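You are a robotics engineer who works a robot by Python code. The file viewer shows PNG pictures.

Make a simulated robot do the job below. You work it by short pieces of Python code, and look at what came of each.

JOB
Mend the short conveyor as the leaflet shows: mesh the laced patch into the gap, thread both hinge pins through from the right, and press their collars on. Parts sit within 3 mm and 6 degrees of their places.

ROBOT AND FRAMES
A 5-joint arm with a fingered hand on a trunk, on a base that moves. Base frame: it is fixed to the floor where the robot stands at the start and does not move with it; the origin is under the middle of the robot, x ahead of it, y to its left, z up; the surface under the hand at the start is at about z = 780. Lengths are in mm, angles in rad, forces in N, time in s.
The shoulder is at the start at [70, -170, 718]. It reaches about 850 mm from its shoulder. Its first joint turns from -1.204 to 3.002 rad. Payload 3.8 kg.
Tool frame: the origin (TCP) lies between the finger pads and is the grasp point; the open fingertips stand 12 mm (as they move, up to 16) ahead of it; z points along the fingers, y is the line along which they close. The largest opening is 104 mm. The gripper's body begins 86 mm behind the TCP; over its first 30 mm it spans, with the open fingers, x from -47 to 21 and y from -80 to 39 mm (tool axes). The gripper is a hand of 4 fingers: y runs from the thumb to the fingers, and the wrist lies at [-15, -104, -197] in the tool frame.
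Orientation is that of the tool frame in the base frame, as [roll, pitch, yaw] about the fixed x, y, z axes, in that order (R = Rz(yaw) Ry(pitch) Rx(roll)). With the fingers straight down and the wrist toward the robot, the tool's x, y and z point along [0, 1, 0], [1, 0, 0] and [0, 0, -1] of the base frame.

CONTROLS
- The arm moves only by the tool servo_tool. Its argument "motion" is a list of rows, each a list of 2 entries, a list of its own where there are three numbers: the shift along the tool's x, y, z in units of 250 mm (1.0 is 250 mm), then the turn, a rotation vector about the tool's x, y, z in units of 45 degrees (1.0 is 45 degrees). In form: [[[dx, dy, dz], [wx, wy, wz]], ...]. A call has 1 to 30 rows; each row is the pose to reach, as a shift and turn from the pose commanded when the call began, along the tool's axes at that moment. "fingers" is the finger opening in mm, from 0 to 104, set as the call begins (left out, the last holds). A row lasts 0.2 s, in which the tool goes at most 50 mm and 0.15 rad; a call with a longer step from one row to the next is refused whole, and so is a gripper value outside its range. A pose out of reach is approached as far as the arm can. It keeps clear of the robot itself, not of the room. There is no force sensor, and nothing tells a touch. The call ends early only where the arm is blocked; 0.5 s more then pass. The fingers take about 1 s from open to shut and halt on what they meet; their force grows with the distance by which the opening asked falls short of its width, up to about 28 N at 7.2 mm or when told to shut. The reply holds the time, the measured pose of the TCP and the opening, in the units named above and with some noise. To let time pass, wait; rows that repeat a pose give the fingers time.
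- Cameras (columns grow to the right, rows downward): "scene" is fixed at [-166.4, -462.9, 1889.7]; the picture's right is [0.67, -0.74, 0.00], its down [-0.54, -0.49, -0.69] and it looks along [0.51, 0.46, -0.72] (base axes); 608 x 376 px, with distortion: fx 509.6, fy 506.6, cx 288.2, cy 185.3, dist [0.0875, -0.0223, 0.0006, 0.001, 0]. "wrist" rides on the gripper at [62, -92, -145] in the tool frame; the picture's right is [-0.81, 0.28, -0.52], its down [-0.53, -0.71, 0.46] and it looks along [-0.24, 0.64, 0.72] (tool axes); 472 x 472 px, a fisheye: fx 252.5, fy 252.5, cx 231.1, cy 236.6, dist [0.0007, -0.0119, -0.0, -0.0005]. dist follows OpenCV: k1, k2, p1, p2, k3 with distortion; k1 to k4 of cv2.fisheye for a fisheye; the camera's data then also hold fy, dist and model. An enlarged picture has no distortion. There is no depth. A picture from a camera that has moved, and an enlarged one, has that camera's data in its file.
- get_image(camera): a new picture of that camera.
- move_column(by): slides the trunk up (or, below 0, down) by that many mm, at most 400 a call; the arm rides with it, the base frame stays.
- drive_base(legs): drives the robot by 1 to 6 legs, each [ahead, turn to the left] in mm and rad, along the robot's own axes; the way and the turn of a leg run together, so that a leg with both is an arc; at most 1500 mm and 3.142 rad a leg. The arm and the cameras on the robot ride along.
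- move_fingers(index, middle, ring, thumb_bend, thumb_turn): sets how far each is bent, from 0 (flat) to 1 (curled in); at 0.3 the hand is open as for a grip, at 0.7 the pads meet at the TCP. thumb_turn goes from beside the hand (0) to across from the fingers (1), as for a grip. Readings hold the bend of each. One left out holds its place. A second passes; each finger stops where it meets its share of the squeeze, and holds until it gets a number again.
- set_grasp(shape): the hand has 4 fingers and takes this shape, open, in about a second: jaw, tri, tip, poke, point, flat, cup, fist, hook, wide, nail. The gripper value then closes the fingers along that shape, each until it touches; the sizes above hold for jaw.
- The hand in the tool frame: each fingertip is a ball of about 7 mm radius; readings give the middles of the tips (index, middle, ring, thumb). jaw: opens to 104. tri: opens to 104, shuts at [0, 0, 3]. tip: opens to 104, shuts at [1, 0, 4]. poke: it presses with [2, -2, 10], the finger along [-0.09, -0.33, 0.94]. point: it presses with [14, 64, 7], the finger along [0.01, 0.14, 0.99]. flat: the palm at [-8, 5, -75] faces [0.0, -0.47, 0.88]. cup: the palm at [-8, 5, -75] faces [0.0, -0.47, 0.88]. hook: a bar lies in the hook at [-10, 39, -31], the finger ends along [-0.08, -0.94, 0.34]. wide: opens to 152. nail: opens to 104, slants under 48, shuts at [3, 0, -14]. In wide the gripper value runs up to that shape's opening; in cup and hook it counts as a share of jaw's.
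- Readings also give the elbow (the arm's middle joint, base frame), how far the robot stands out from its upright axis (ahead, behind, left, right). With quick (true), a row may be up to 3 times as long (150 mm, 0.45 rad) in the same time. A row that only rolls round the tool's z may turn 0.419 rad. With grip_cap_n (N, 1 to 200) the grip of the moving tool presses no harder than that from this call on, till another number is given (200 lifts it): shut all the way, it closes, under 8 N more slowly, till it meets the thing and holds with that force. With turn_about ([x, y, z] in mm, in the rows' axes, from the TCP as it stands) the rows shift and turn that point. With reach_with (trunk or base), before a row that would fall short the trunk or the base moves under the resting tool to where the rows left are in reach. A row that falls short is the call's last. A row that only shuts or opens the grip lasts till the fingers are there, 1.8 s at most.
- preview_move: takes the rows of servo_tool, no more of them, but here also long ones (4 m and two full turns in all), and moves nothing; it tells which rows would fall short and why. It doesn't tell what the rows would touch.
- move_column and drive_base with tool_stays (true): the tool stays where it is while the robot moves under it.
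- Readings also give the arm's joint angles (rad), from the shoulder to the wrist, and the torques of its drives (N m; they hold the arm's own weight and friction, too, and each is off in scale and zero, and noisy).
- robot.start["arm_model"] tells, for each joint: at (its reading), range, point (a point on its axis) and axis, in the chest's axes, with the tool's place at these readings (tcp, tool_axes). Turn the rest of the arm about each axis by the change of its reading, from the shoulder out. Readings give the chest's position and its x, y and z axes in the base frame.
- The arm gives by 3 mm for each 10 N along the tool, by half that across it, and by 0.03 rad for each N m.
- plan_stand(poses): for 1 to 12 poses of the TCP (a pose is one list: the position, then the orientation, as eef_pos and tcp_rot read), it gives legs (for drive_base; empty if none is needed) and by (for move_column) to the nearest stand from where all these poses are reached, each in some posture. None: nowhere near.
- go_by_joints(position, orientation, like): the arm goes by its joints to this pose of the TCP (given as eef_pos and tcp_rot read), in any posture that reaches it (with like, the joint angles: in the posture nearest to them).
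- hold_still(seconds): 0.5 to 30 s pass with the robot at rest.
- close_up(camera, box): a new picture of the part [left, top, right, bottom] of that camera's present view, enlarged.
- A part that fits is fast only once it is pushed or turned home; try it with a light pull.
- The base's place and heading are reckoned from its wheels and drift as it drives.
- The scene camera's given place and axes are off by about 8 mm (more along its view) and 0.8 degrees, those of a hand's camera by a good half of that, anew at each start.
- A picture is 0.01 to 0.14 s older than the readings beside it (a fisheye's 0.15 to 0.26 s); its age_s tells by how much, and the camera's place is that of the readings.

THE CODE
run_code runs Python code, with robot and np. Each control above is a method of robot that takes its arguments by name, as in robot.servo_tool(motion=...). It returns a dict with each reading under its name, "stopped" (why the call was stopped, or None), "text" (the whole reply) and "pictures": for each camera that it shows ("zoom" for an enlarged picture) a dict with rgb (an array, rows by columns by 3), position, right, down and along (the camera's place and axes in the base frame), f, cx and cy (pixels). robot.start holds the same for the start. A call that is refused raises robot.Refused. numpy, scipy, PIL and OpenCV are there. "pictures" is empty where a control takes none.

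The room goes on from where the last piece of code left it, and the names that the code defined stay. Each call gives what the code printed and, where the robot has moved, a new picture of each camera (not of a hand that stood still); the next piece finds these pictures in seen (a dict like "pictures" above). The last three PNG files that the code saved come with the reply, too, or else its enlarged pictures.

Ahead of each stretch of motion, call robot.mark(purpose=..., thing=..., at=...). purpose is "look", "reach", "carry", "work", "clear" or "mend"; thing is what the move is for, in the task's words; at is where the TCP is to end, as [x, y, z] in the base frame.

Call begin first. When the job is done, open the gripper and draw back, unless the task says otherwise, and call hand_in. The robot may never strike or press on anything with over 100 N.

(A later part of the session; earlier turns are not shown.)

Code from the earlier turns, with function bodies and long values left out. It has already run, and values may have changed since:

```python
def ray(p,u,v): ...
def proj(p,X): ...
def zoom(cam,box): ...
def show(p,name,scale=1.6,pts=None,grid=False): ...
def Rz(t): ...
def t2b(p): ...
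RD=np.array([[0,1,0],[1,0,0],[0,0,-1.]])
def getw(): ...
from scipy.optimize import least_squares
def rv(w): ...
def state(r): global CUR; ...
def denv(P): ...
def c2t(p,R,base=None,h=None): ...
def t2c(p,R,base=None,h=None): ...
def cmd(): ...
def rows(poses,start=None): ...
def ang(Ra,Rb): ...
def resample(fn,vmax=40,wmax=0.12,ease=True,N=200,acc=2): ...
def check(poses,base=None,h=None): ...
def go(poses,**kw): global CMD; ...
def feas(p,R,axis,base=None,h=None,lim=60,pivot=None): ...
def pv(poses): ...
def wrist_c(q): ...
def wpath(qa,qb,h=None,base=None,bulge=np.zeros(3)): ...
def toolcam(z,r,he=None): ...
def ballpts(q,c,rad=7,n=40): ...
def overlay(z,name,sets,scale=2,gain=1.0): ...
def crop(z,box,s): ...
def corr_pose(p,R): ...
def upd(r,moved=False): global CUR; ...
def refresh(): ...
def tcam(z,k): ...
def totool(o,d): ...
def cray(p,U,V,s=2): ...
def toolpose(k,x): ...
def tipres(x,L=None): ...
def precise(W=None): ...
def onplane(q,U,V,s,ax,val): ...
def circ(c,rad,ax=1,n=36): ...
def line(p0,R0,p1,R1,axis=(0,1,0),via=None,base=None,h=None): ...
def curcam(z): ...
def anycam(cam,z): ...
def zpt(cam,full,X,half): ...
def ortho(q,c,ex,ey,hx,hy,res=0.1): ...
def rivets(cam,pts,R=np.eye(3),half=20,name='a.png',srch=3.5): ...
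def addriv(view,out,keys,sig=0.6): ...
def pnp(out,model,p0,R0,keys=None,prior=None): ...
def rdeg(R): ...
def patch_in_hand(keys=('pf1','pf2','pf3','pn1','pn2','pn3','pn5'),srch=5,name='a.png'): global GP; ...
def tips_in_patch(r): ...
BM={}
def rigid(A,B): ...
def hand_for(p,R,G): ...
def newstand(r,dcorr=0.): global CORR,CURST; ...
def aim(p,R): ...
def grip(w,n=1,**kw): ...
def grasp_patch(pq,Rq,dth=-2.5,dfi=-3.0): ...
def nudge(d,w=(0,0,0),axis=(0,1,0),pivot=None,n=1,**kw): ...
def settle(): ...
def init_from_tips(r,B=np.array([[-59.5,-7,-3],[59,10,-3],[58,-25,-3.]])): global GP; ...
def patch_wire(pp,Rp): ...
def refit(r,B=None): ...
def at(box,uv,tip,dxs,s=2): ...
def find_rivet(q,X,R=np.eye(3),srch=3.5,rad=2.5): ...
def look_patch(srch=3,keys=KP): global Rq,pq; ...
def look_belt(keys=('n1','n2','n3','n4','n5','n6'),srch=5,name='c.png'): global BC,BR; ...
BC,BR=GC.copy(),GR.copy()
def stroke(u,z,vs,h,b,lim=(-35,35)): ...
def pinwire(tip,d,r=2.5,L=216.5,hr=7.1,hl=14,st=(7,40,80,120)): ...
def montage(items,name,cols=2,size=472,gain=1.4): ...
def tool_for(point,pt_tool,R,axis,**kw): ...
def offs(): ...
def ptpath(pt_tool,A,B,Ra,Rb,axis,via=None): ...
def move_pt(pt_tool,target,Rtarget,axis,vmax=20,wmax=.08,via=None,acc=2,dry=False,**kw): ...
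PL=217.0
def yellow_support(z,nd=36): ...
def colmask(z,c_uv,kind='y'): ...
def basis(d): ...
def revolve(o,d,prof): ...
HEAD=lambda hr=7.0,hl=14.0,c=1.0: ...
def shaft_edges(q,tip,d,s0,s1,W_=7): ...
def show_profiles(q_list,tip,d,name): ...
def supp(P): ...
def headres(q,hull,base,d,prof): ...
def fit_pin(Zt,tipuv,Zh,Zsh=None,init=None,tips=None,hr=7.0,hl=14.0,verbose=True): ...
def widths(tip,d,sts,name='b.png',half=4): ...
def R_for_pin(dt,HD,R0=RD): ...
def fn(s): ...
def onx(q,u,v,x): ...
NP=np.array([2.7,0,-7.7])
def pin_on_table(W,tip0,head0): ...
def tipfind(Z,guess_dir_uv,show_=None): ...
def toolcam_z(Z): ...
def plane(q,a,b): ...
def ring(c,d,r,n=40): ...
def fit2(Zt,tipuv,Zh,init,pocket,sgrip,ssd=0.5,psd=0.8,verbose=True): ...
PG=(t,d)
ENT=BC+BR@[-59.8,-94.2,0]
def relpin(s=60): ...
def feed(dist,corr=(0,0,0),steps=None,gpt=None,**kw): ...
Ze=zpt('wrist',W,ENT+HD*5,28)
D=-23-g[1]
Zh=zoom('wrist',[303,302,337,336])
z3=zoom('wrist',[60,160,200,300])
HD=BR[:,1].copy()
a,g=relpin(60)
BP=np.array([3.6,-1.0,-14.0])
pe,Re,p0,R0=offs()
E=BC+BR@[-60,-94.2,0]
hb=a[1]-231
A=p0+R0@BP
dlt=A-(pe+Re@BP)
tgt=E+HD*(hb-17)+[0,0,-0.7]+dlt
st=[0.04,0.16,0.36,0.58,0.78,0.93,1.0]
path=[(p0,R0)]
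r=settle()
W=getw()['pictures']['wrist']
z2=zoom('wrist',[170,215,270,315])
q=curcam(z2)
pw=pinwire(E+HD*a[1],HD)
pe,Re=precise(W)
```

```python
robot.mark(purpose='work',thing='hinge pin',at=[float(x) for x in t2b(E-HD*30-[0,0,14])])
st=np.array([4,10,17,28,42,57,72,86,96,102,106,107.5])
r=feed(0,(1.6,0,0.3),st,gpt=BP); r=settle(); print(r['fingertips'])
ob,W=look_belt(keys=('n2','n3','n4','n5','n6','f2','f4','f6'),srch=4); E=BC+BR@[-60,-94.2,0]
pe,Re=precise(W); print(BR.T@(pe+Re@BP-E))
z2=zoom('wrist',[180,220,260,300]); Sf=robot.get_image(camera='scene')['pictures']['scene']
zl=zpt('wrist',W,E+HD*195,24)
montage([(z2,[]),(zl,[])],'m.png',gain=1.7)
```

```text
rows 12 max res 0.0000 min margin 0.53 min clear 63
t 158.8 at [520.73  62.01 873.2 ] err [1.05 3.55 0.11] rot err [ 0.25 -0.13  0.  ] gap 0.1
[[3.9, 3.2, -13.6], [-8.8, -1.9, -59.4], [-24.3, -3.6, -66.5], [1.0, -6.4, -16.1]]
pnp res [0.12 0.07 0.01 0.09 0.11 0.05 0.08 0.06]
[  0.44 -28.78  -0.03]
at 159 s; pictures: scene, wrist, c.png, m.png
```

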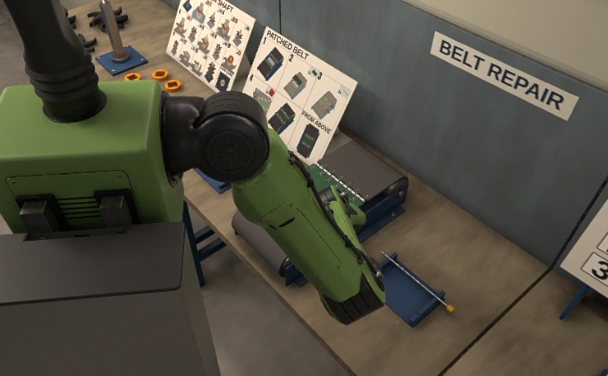

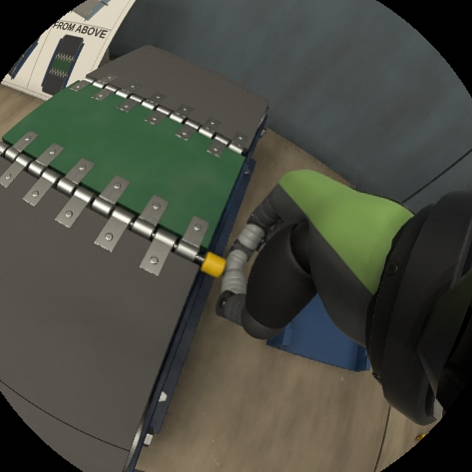

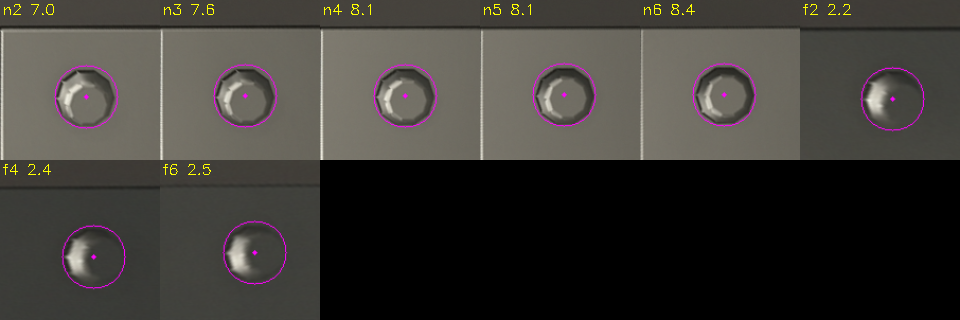

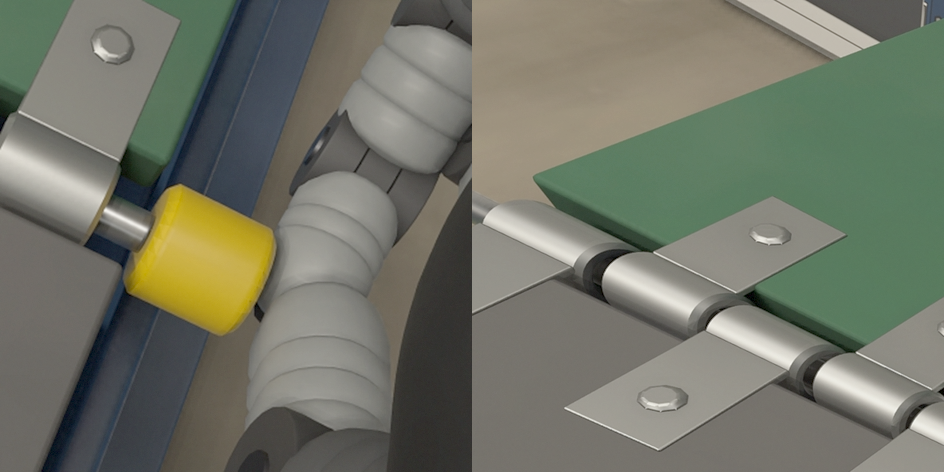

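```python
za=zoom('wrist',[35,22,95,102]); show(za,'a.png',1.6)
zb=zoom('scene',[240,80,345,150]); show(zb,'b.png',1.6)
def head_pos(z,E,s0):
    q=curcam(z); hull=colmask(q,proj(q,E+HD*(s0-7))[0])
    def f(x): return np.concatenate([headres(q,hull,E+BR@[x[1],x[0],x[2]],HD,HEAD(7,14))/0.35,x[1:]/0.7])
    s=least_squares(f,[s0,0,0.],loss='soft_l1'); return s.x,s.cost
HD=BR[:,1].copy(); print(head_pos(z2,E,-8))
```

```text
(array([-7.63,  1.08, -2.12]), np.float64(7.829723167154997))
at 159 s; pictures: a.png, b.png
```

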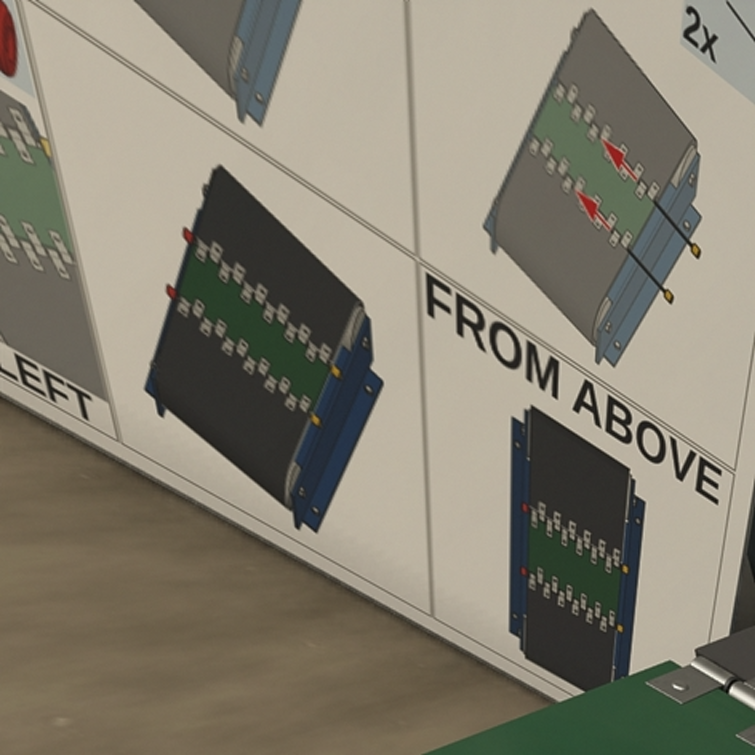

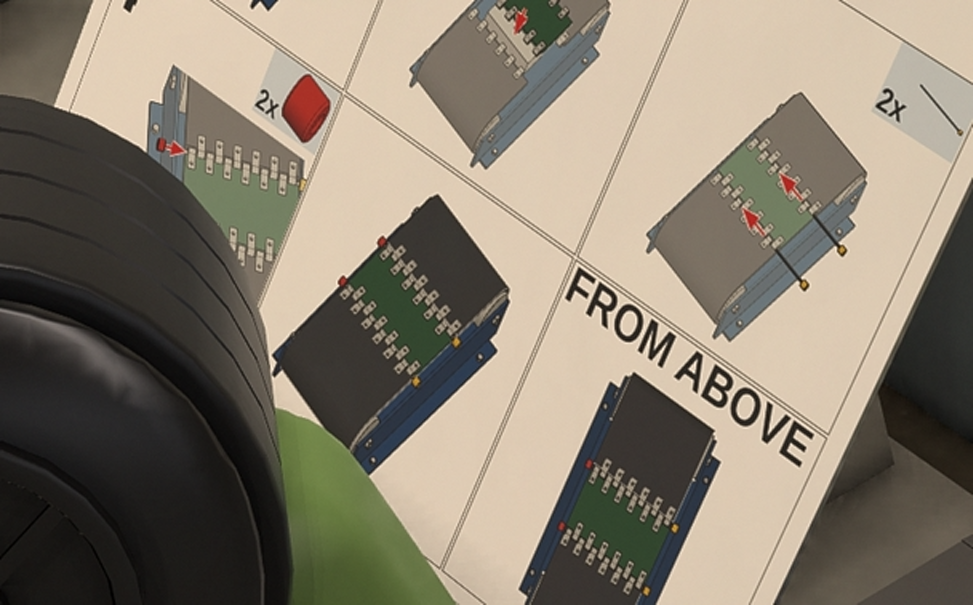

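```python
r=feed(0,(0,0,0),[2.5,5],gpt=BP); r=settle(); print(r['fingertips'])
ob,W=look_belt(keys=('n2','n3','n4','n5','n6','f2','f4','f6'),srch=4); E=BC+BR@[-60,-94.2,0]; HD=BR[:,1].copy()
pe,Re=precise(W); print(BR.T@(pe+Re@BP-E))
z3=zoom('wrist',[180,220,260,300]); print(head_pos(z3,E,-6))
zl=zpt('wrist',W,E+HD*195,24)
montage([(z2,[]),(z3,[]),(zl,[])],'m.png',gain=1.7)
```

```text
rows 2 max res 0.0000 min margin 0.82 min clear 61
t 160.0 at [521.23  67.33 873.7 ] err [1.58 3.89 0.61] rot err [ 0.27 -0.06  0.15] gap 0.1
[[3.9, 3.2, -13.6], [-8.8, -1.9, -59.4], [-24.3, -3.6, -66.5], [1.0, -6.4, -16.1]]
pnp res [0.08 0.03 0.   0.01 0.08 0.06 0.01 0.03]
[  1.25 -22.96  -0.24]
(array([-2.5 ,  2.42, -4.17]), np.float64(39.866576191402395))
at 161 s; pictures: scene, wrist, c.png, m.png
```

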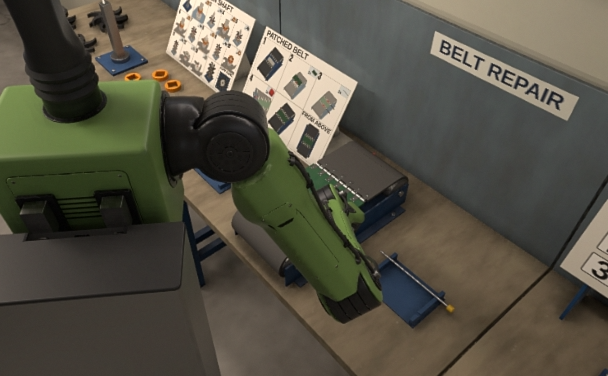

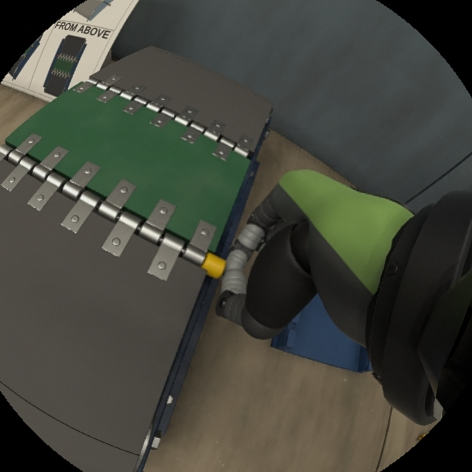

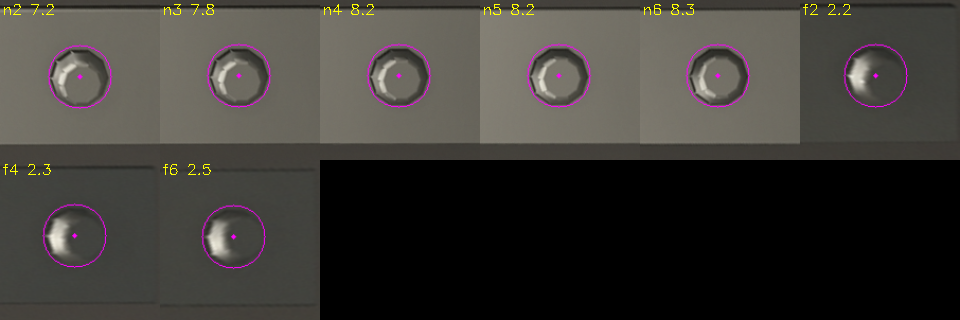

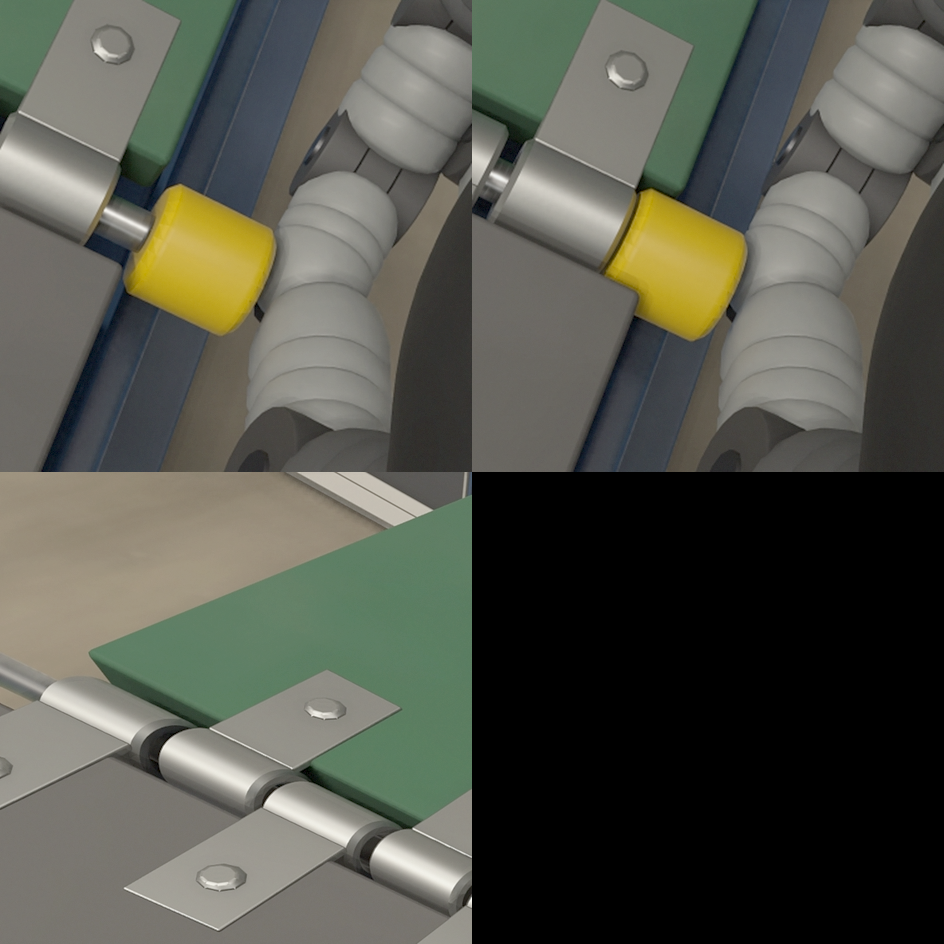

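```python
za=zoom('wrist',[66,68,96,98]); zb=zoom('scene',[292,123,324,149]); zc=zoom('scene',[270,101,302,127])
show(za,'a.png',2); show(zb,'b.png',1.6); show(zc,'c.png',1.6)
```

```text
at 161 s; pictures: a.png, b.png, c.png
```

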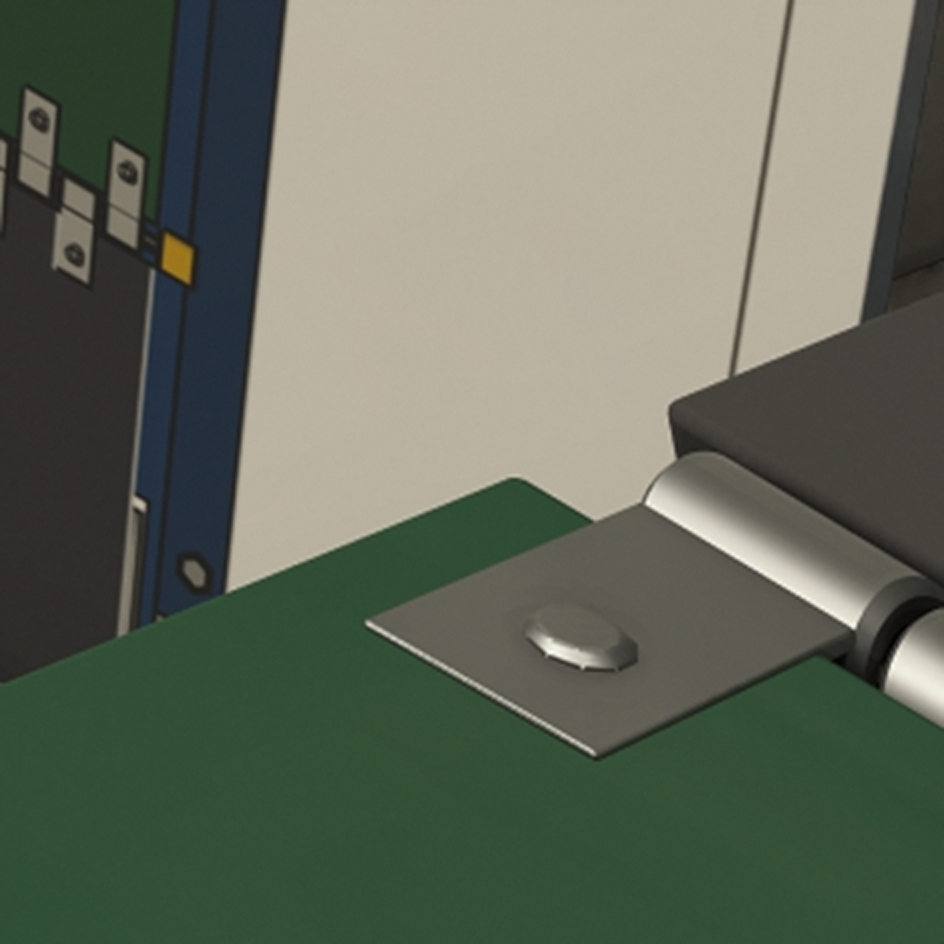

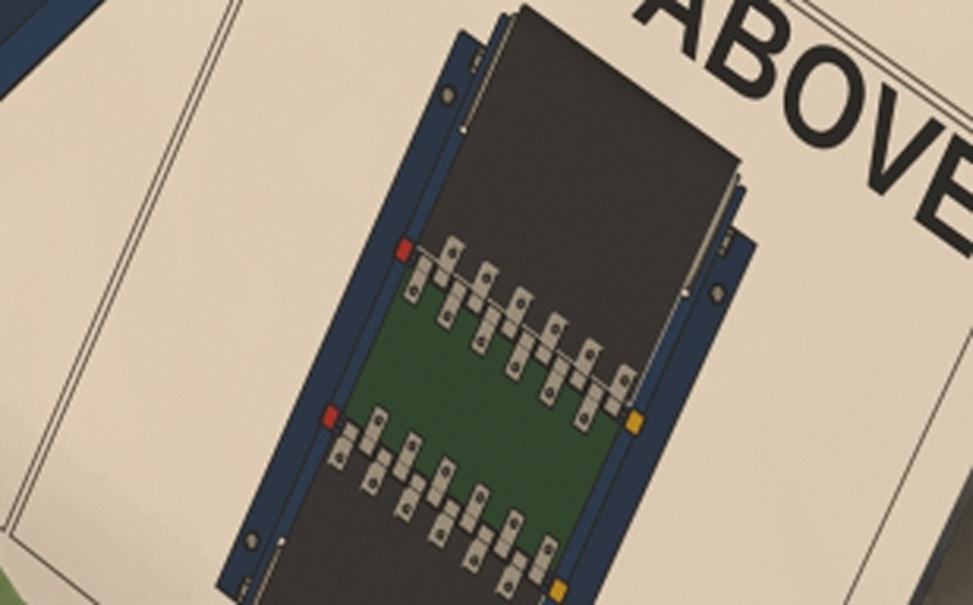

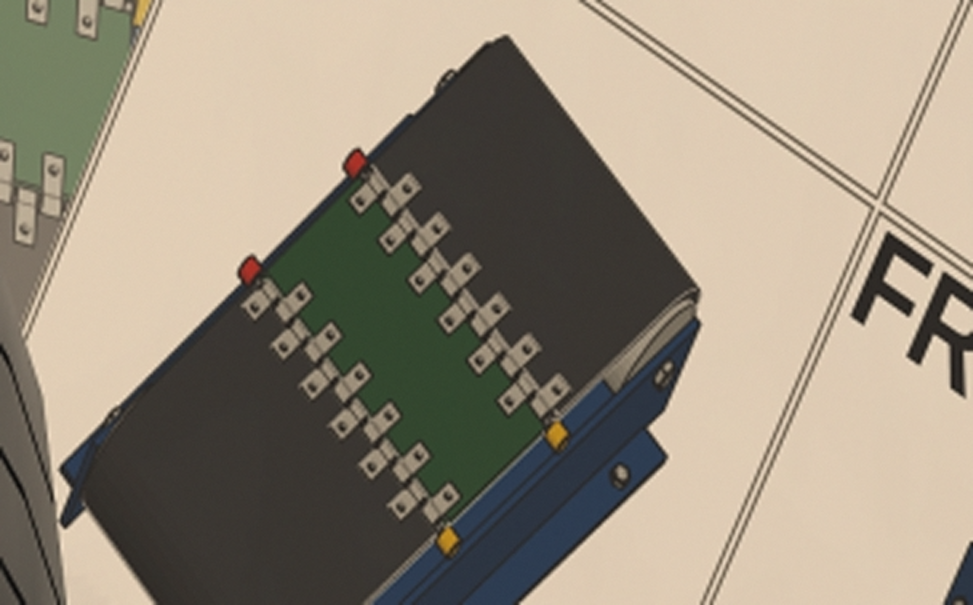

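```python
HEADREL_near=-2.0
tipF=np.array([607,-9,804.2]); headF=np.array([606,-233.3,803.9]); dFp=(tipF-headF)/np.linalg.norm(tipF-headF)
GF=tipF-dFp*131; yawF=np.arctan2(-dFp[0],dFp[1])
hov=GF+[0,0,17]
path=move_pt(NP,hov,Rz(yawF)@RD,(0,1,0),vmax=32,wmax=.06,via=[530,-70,885],acc=2,dry=True)
for p,R in path: print(np.round(p+R@NP))
robot.mark(purpose='reach',thing='second hinge pin',at=[float(x) for x in t2b(GF-[0,0,10])])
r=go(path[:2]); r=go(path[2:],fingers=15) if False else go(path[2:],fingers=15); r=settle(); print(r['fingertips'])
W=getw()['pictures']['wrist']; q=curcam(W); pe,Re=precise(W); print(pe+Re@NP)
Zt=zpt('wrist',W,tipF,14); Zh=zpt('wrist',W,headF,17); pw=pinwire(tipF,dFp)
montage([(Zt,[(curcam(Zt),pw,(255,0,255))]),(Zh,[(curcam(Zh),pw,(255,0,255))]),(W,[(q,pw,(255,0,255))])],'m.png')
```

```text
rows 10 max res 0.0000 min margin 0.58 min clear 64
end tilt [-0.31 -0.92 -0.35]
[521.  57. 881.]
[523.  38. 881.]
[527.   7. 879.]
[534. -23. 875.]
[544. -52. 869.]
[556. -79. 860.]
[ 571. -104.  848.]
[ 588. -126.  834.]
[ 600. -139.  825.]
[ 605. -143.  820.]
t 161.4 at [526.65  39.7  871.9 ] err [ 4.53  3.97 -1.2 ] rot err [ 0.22 -0.22 -0.28] gap 0.1
t 163.4 at [ 604.22 -143.3   813.9 ] err [-0.63  2.94  1.14] rot err [ 0.25 -0.15  0.06] gap 14.6
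[[3.3, 15.1, -13.0], [-8.4, -4.0, -47.4], [-25.9, -6.7, -55.4], [1.6, -15.6, -15.4]]
[ 605.48 -140.24  821.54]
at 164 s; pictures: scene, wrist, m.png
```

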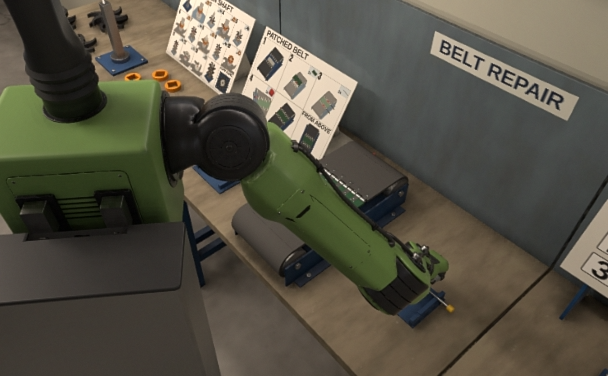

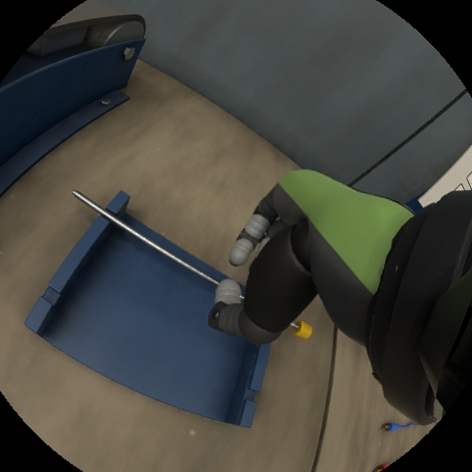

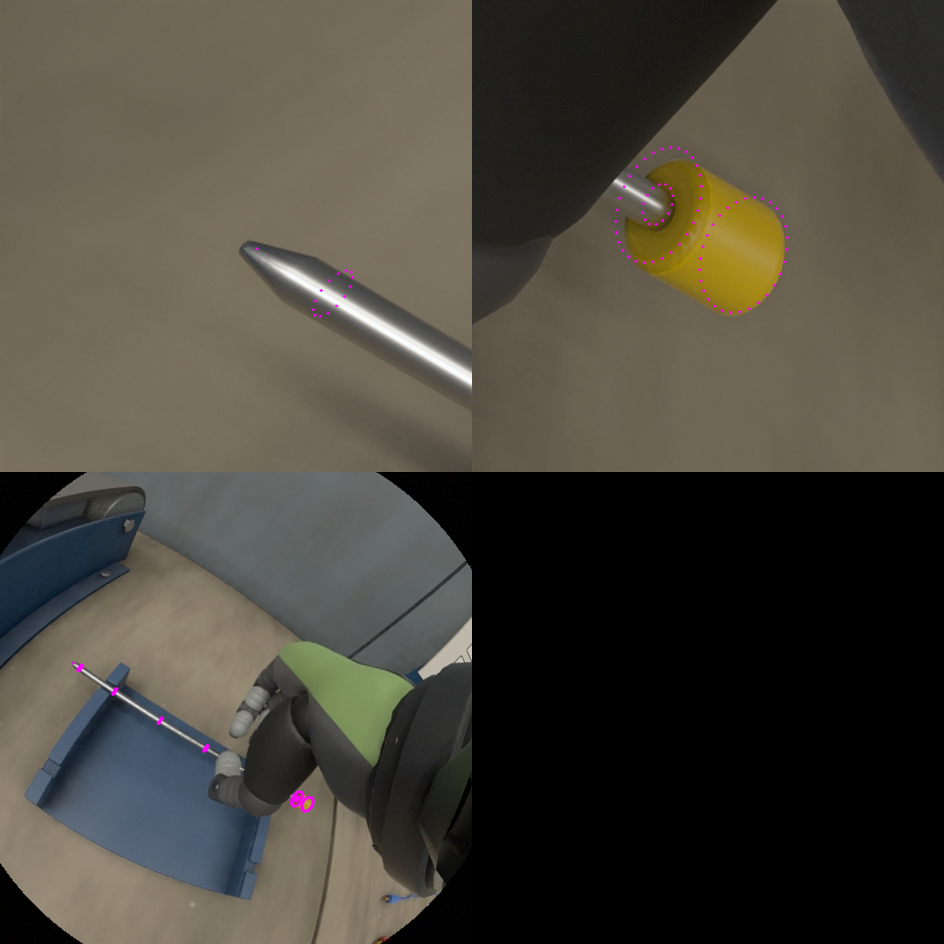

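```python
def fit_level(Zt,tipuv,Zh,t0,d0,slope=0.):
    qt=curcam(Zt); qh=curcam(Zh); hull=colmask(qh,proj(qh,t0-d0*(PL+7))[0]); o_,dr=ray(qt,*tipuv)
    def un(x): d=np.array([d0[0]+x[3]*.01,d0[1],slope]); return t0+x[:3],d/np.linalg.norm(d)
    def f(x):
        t,d=un(x); v=t-o_; return np.concatenate([(v-dr*(v@dr))/0.1,headres(qh,hull,t-d*PL,d,HEAD(7,14))/0.35])
    s=least_squares(f,np.zeros(4),loss='soft_l1'); print('cost',s.cost); return un(s.x)
tipF2,dF2=fit_level(Zt,(243,246),Zh,tipF,dFp); print(tipF2,dF2)
GF=tipF2-dF2*131; yawF=np.arctan2(-dF2[0],dF2[1])
r=move_pt(NP,GF-[0,0,2.7],Rz(yawF)@RD,(0,1,0),vmax=8,acc=1); r=settle(); print(r['fingertips'])
W=getw()['pictures']['wrist']; pe,Re=precise(W); print(pe+Re@NP,GF)
Zt=zpt('wrist',W,tipF2,14); Zh=zpt('wrist',W,tipF2-dF2*224,17); z1=zoom('wrist',[200,235,270,305])
montage([(Zt,[]),(Zh,[]),(z1,[]),(W,[])],'m.png')
```

```text
cost 10.471749300645858
[606.11  -8.49 804.83] [0.01 1.   0.  ]
rows 4 max res 0.0000 min margin 0.73 min clear 83
end tilt [-0.23 -0.64 -0.33]
t 165.1 at [ 605.7  -140.78  793.3 ] err [ 1.03  4.66 -0.05] rot err [ 0.17  0.03 -0.03] gap 14.6
[[3.3, 15.1, -13.0], [-8.4, -4.0, -47.4], [-25.9, -6.7, -55.4], [1.6, -15.6, -15.4]]
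[ 605.31 -137.88  802.03] [ 605.33 -139.49  804.83]
at 166 s; pictures: scene, wrist, m.png
```

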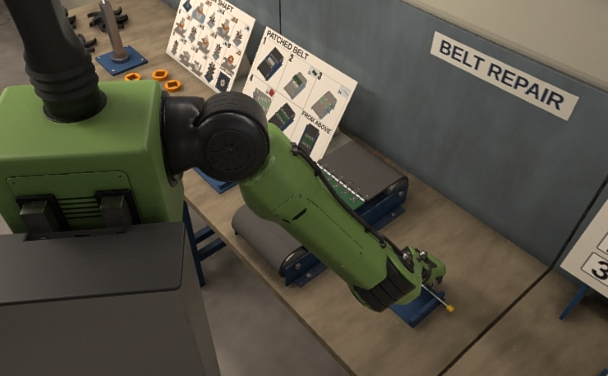

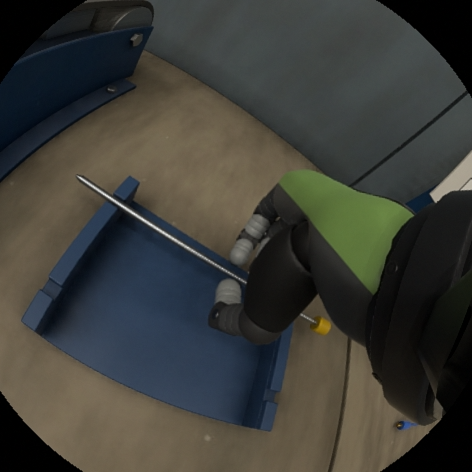

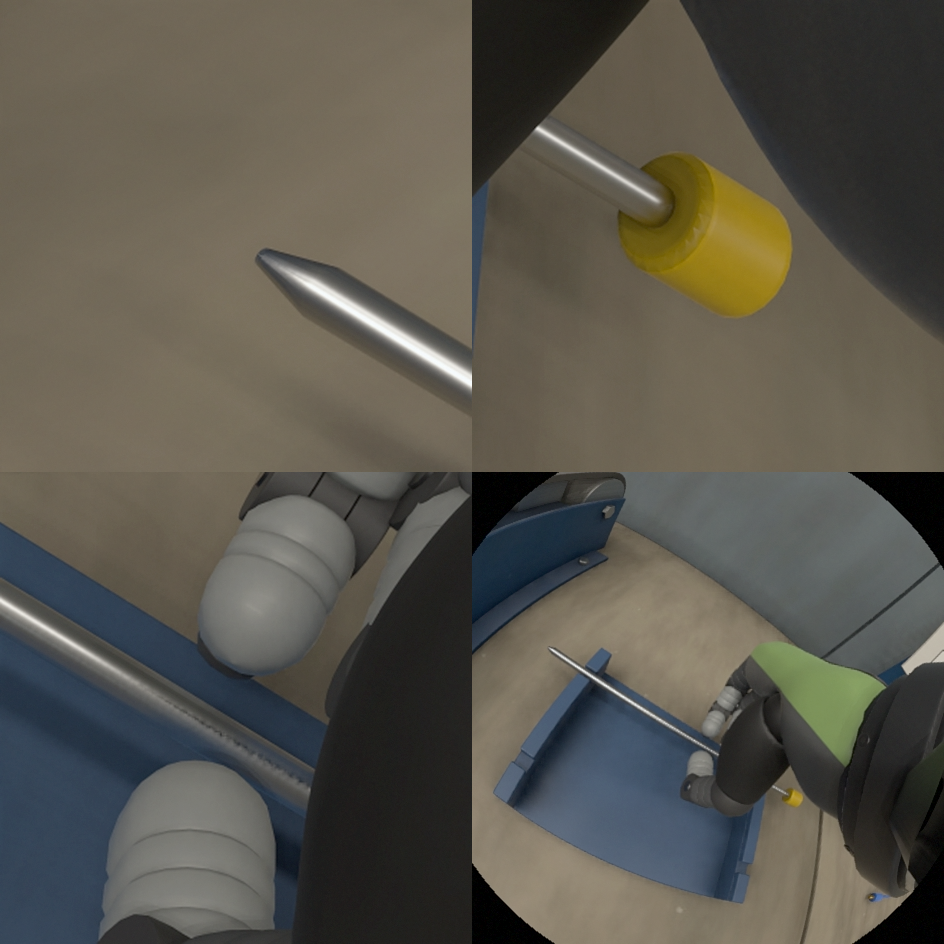

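```python
t3,d3=fit_level(Zt,(261,255),Zh,tipF2,dF2); pe,Re=precise(Zt); tt=Re.T@(t3-pe); dt=Re.T@d3; SG=(tt[0]-3.2)/dt[0]; g=tt-dt*SG
print('tip',tt,'grip',g,'s',SG)
assert -12<g[2]<-8.8 and abs(g[1])<2.5
r=grip(0,grip_cap_n=7)
robot.mark(purpose='carry',thing='second hinge pin',at=[float(x) for x in t2b(BC+BR@[60,-235,-8])])
r=nudge([0,0,16],axis=(0,1,0),n=2,grip_cap_n=12); r=settle(); print(r['fingertips'])
W=getw()['pictures']['wrist']; show(W,'w.png',2)
```

```text
cost 19.484729607298238
tip [131.44  -0.12 -10.54] grip [  3.2    0.1  -10.31] s 128.2394895573983
t 167.1 gap 0.0 nail [[5.2, 4.5, -14.4], [-7.9, -3.5, -51.7], [-24.9, -7.0, -60.1], [3.3, -10.1, -15.9]] [0.76, 0.96, 0.98, 0.5, 1.0] None
slack turn -0.23
t 168.0 at [ 607.28 -142.08  809.9 ] err [2.61 3.36 0.55] rot err [ 0.11 -0.14 -0.14] gap 0.0
[[4.5, 4.2, -14.5], [-8.3, -1.8, -58.8], [-24.9, -4.3, -65.9], [2.3, -9.8, -16.9]]
at 169 s; pictures: scene, wrist, w.png
```

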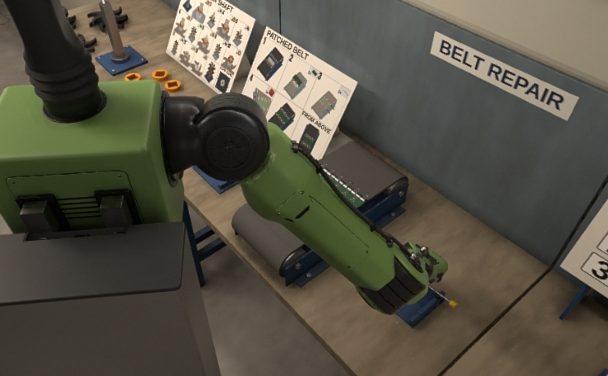

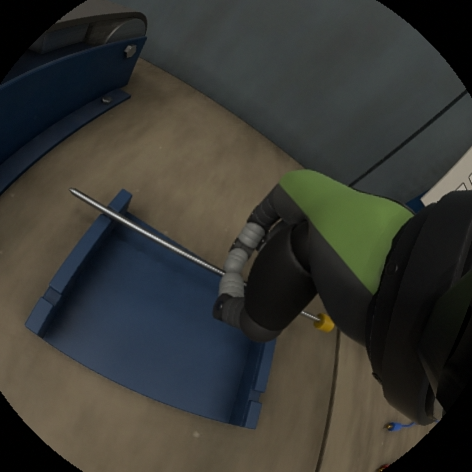

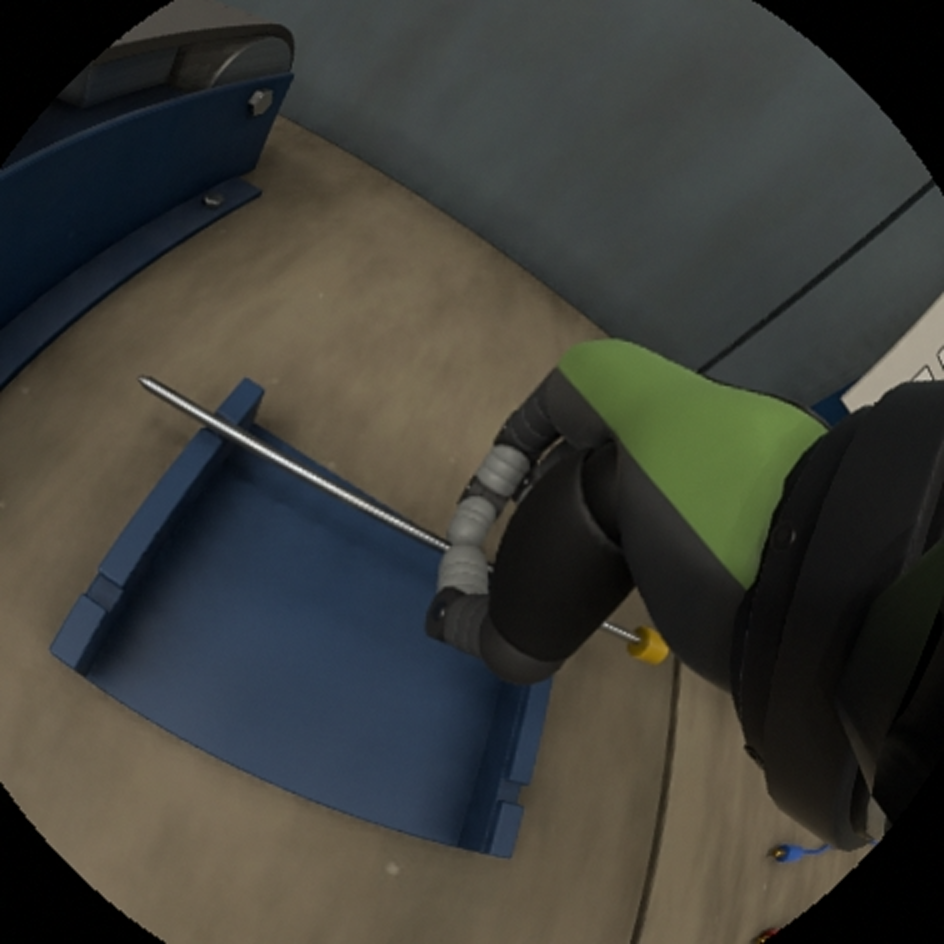

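```python
Zt=zoom('wrist',[57,176,85,204]); Zh=zoom('wrist',[307,306,341,340])
montage([(Zt,[]),(Zh,[])],'m.png')
```

```text
at 169 s; pictures: m.png
```

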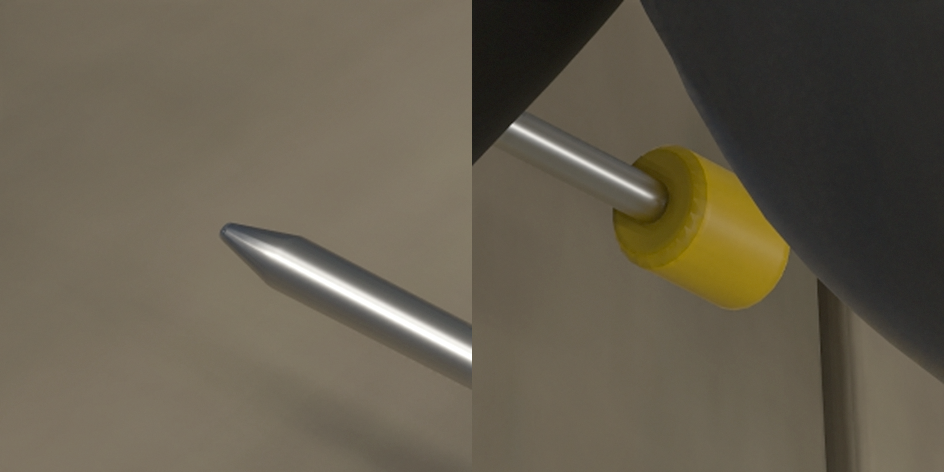

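```python
for sd in (8,0.6):
    t,d=fit2(Zt,(225,230),Zh,(tt,dt),np.array([3.2,-1.8,-9.5]),SG,ssd=sd)
PG=(t,d); pe,Re=precise(Zt); print(pe+Re@t,pe+Re@(t-d*224))
ENTF=BC+BR@[60,-94.2,0]; print(ENTF)
Rt=R_for_pin(PG[1],HD,Re)
path=move_pt(PG[0],ENTF-HD*14,Rt,HD,vmax=18,wmax=.04,via=[618,5,890],acc=3,dry=True)
for p,R in path: print(np.round(p+R@PG[0]),np.round(p+R@(PG[0]-PG[1]*224)),np.round(p))
r=go(path); r=settle(); print(r['fingertips'])
Zt=zoom('wrist',[57,176,85,204]); Zh=zoom('wrist',[307,306,341,340]); Ze=zoom('wrist',[30,155,90,215]); W=getw()['pictures']['wrist']
montage([(Zt,[]),(Zh,[]),(Ze,[]),(W,[])],'m.png',gain=1.7)
```

```text
tip [130.    -9.14  -5.75] yaw/pitch deg [-3.07  1.86] grip [ 3.2  -2.32 -9.87] s 127.05 sd [1.2  1.45 2.45] nuis [ 0.23 -0.02] cost 1.4 used 35 48
tip [130.95  -7.99  -3.8 ] yaw/pitch deg [-2.62  2.59] grip [ 3.2  -2.13 -9.58] s 128.01 sd [0.53 0.66 1.1 ] nuis [ 0.23 -0.05] cost 1.7 used 35 48
[599.34  -9.81 812.94] [ 607.57 -233.41  823.31]
[640.64  91.48 888.19]
rows 11 max res 0.0000 min margin 0.63 min clear 102
end tilt [ 2.63 -4.93 -2.61]
[598. -14. 816.] [ 607. -237.  827.] [ 605. -145.  812.]
[600. -12. 823.] [ 608. -236.  834.] [ 607. -143.  820.]
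[603.  -8. 835.] [ 611. -232.  845.] [ 610. -139.  831.]
[608.  -1. 850.] [ 614. -225.  858.] [ 614. -132.  845.]
[614.   9. 864.] [ 619. -215.  870.] [ 619. -122.  858.]
[620.  21. 875.] [ 623. -203.  880.] [ 624. -110.  868.]
[626.  35. 882.] [ 628. -189.  886.] [630. -96. 875.]
[631.  51. 886.] [ 632. -173.  888.] [635. -80. 878.]
[635.  62. 888.] [ 636. -162.  889.] [638. -68. 879.]
[638.  70. 888.] [ 637. -154.  888.] [640. -61. 879.]
[639.  73. 888.] [ 638. -151.  888.] [641. -58. 878.]
t 171.0 at [642.47 -53.3  878.7 ] err [1.27 4.78 0.33] rot err [ 0.12 -0.04 -0.26] gap 0.0
[[5.5, 4.3, -13.5], [-8.3, -1.8, -58.8], [-24.9, -4.3, -65.9], [2.3, -9.8, -16.9]]
at 172 s; pictures: scene, wrist, m.png
```

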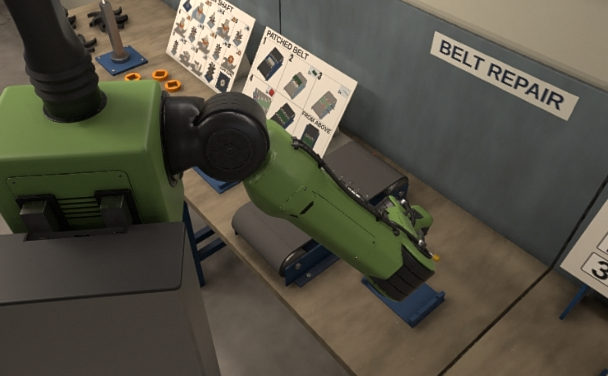

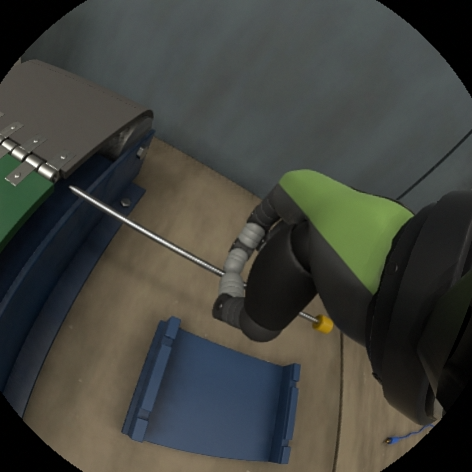

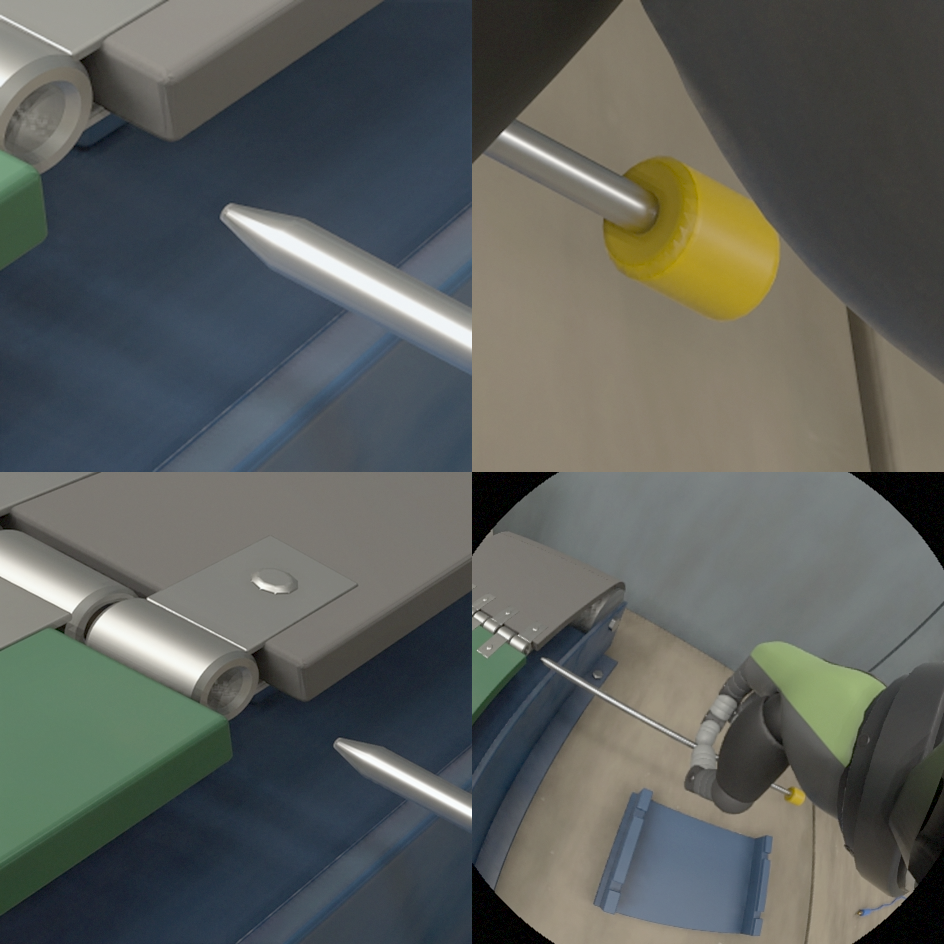

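```python
for sd in (8,0.6):
    t,d=fit2(Zt,(225,211),Zh,PG,np.array([3.2,-2,-9.5]),SG,ssd=sd)
PG=(t,d); pe,Re=precise(Zt); print(pe+Re@t,pe+Re@(t-d*224))
def look_belt2(keys,srch=4,name='c.png'):
    global BC
    ob,W=rivets('wrist',{k:BC+BR@BM[k] for k in keys},srch=srch,name=name)
    good=[k for k in keys if ob[k]['sc']>1.5]
    BC,_=pnp(ob,BM,BC,BR,good,prior=np.array([0,0,0.02,30,30,30])); return ob,W
ob,W=look_belt2(('f4','f5','f6')); print(BC)
def relpin(s,sg):
    pe,Re=precise(); E=BC+BR@[s,-94.2,0]
    a=BR.T@(pe+Re@PG[0]-E); g=BR.T@(pe+Re@(PG[0]-PG[1]*sg)-E); print('tip rel',a,'grip rel',g); return a,g
a,g=relpin(60,SG); ENTF=BC+BR@[60,-94.2,0]
Zz=zoom('wrist',[45,165,77,197]); qe=curcam(Zz); overlay(Zz,'e.png',[(qe,np.vstack([ring(ENTF,HD,6),ring(ENTF,HD,4.2),[ENTF+HD*x for x in range(-20,1,1)]]),(0,255,0))],gain=1.6)
Sf=robot.get_image(camera='scene')['pictures']['scene']; Zs=zpt('scene',Sf,pe+Re@(t-d*224),12); overlay(Zs,'s.png',[(tcam(Zs,'s'),pinwire(pe+Re@t,Re@d),(255,0,255))],scale=1.3)
```

```text
tip [130.41  -8.53  -7.26] yaw/pitch deg [-2.61  1.16] grip [ 3.2  -2.72 -9.84] s 127.37 sd [1.17 1.42 2.36] nuis [ 0.25 -0.02] cost 1.7 used 43 48
tip [131.11  -7.69  -5.86] yaw/pitch deg [-2.28  1.68] grip [ 3.2  -2.58 -9.62] s 128.06 sd [0.53 0.66 1.09] nuis [ 0.26 -0.04] cost 1.8 used 42 48
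[639.62  76.26 890.39] [ 637.81 -147.71  886.81]
pnp res [0.07 0.02 0.07]
[580.73 186.3  888.49]
tip rel [ -0.65 -15.59   2.24] grip rel [  -1.16 -143.82    0.52]
at 172 s; pictures: c.png, e.png, s.png
```

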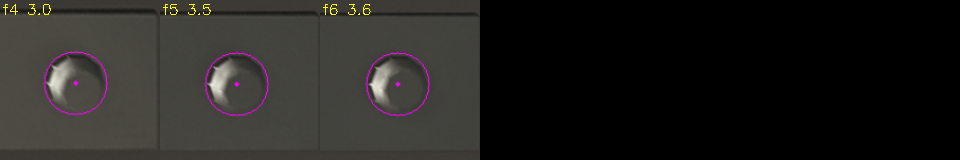

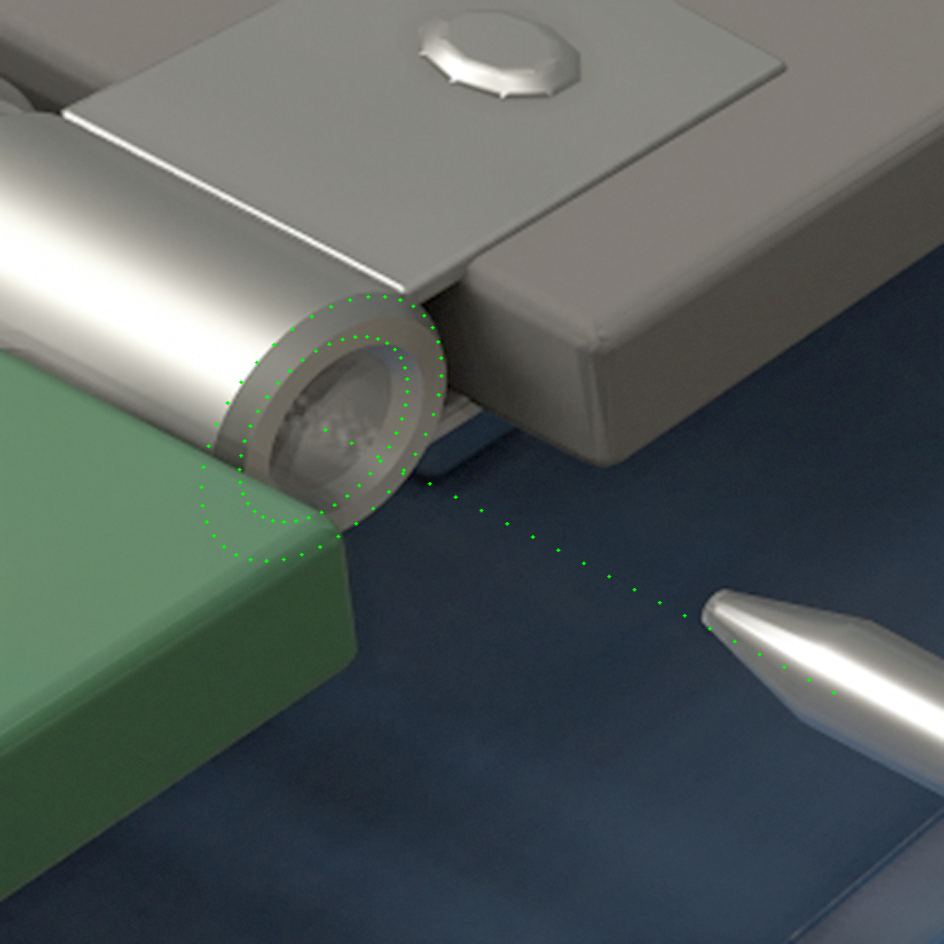

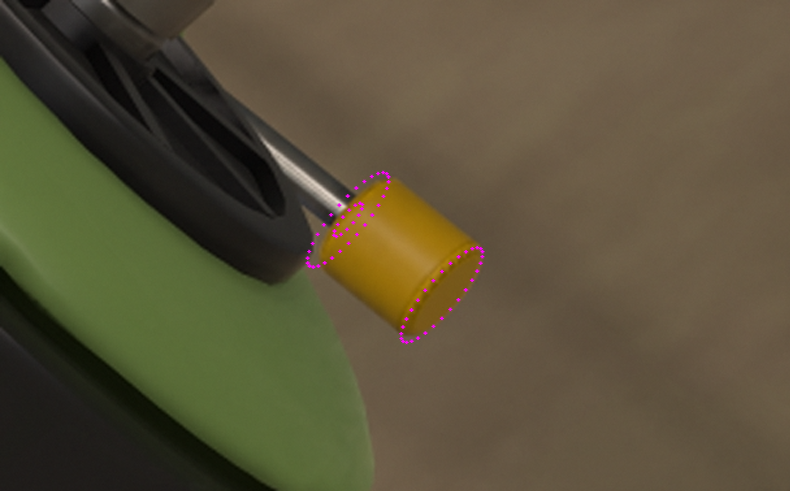

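```python
robot.mark(purpose='work',thing='second hinge pin',at=[float(x) for x in t2b(ENTF-HD*26-[0,0,9])])
GPt=PG[0]-PG[1]*SG
r=feed(0,(0.8,0,-1.9),[4,9,14,18,23,29,35,40],gpt=GPt); r=settle(); print(r['fingertips'])
ob,W=look_belt2(('f3','f4','f5','f6')); a,g=relpin(60,SG)
Zh=zoom('wrist',[307,306,341,340]); Ze=zpt('wrist',W,ENTF+HD*5,28); z2=zoom('wrist',[200,235,270,305]); zf1=z2
montage([(Ze,[]),(Zh,[]),(z2,[]),(W,[])],'m.png',gain=1.7)
```

```text
rows 8 max res 0.0000 min margin 0.78 min clear 107
t 173.6 at [643.96 -14.05 877.6 ] err [1.9  3.98 1.07] rot err [ 0.37 -0.28 -0.02] gap 0.0
[[3.7, 3.9, -12.8], [-8.3, -1.8, -58.8], [-24.9, -4.3, -65.9], [3.2, -8.1, -14.6]]
pnp res [0.02 0.01 0.04 0.03]
tip rel [ 0.32 25.51  1.75] grip rel [  -0.27 -102.7    -0.64]
at 174 s; pictures: scene, wrist, c.png, m.png
```

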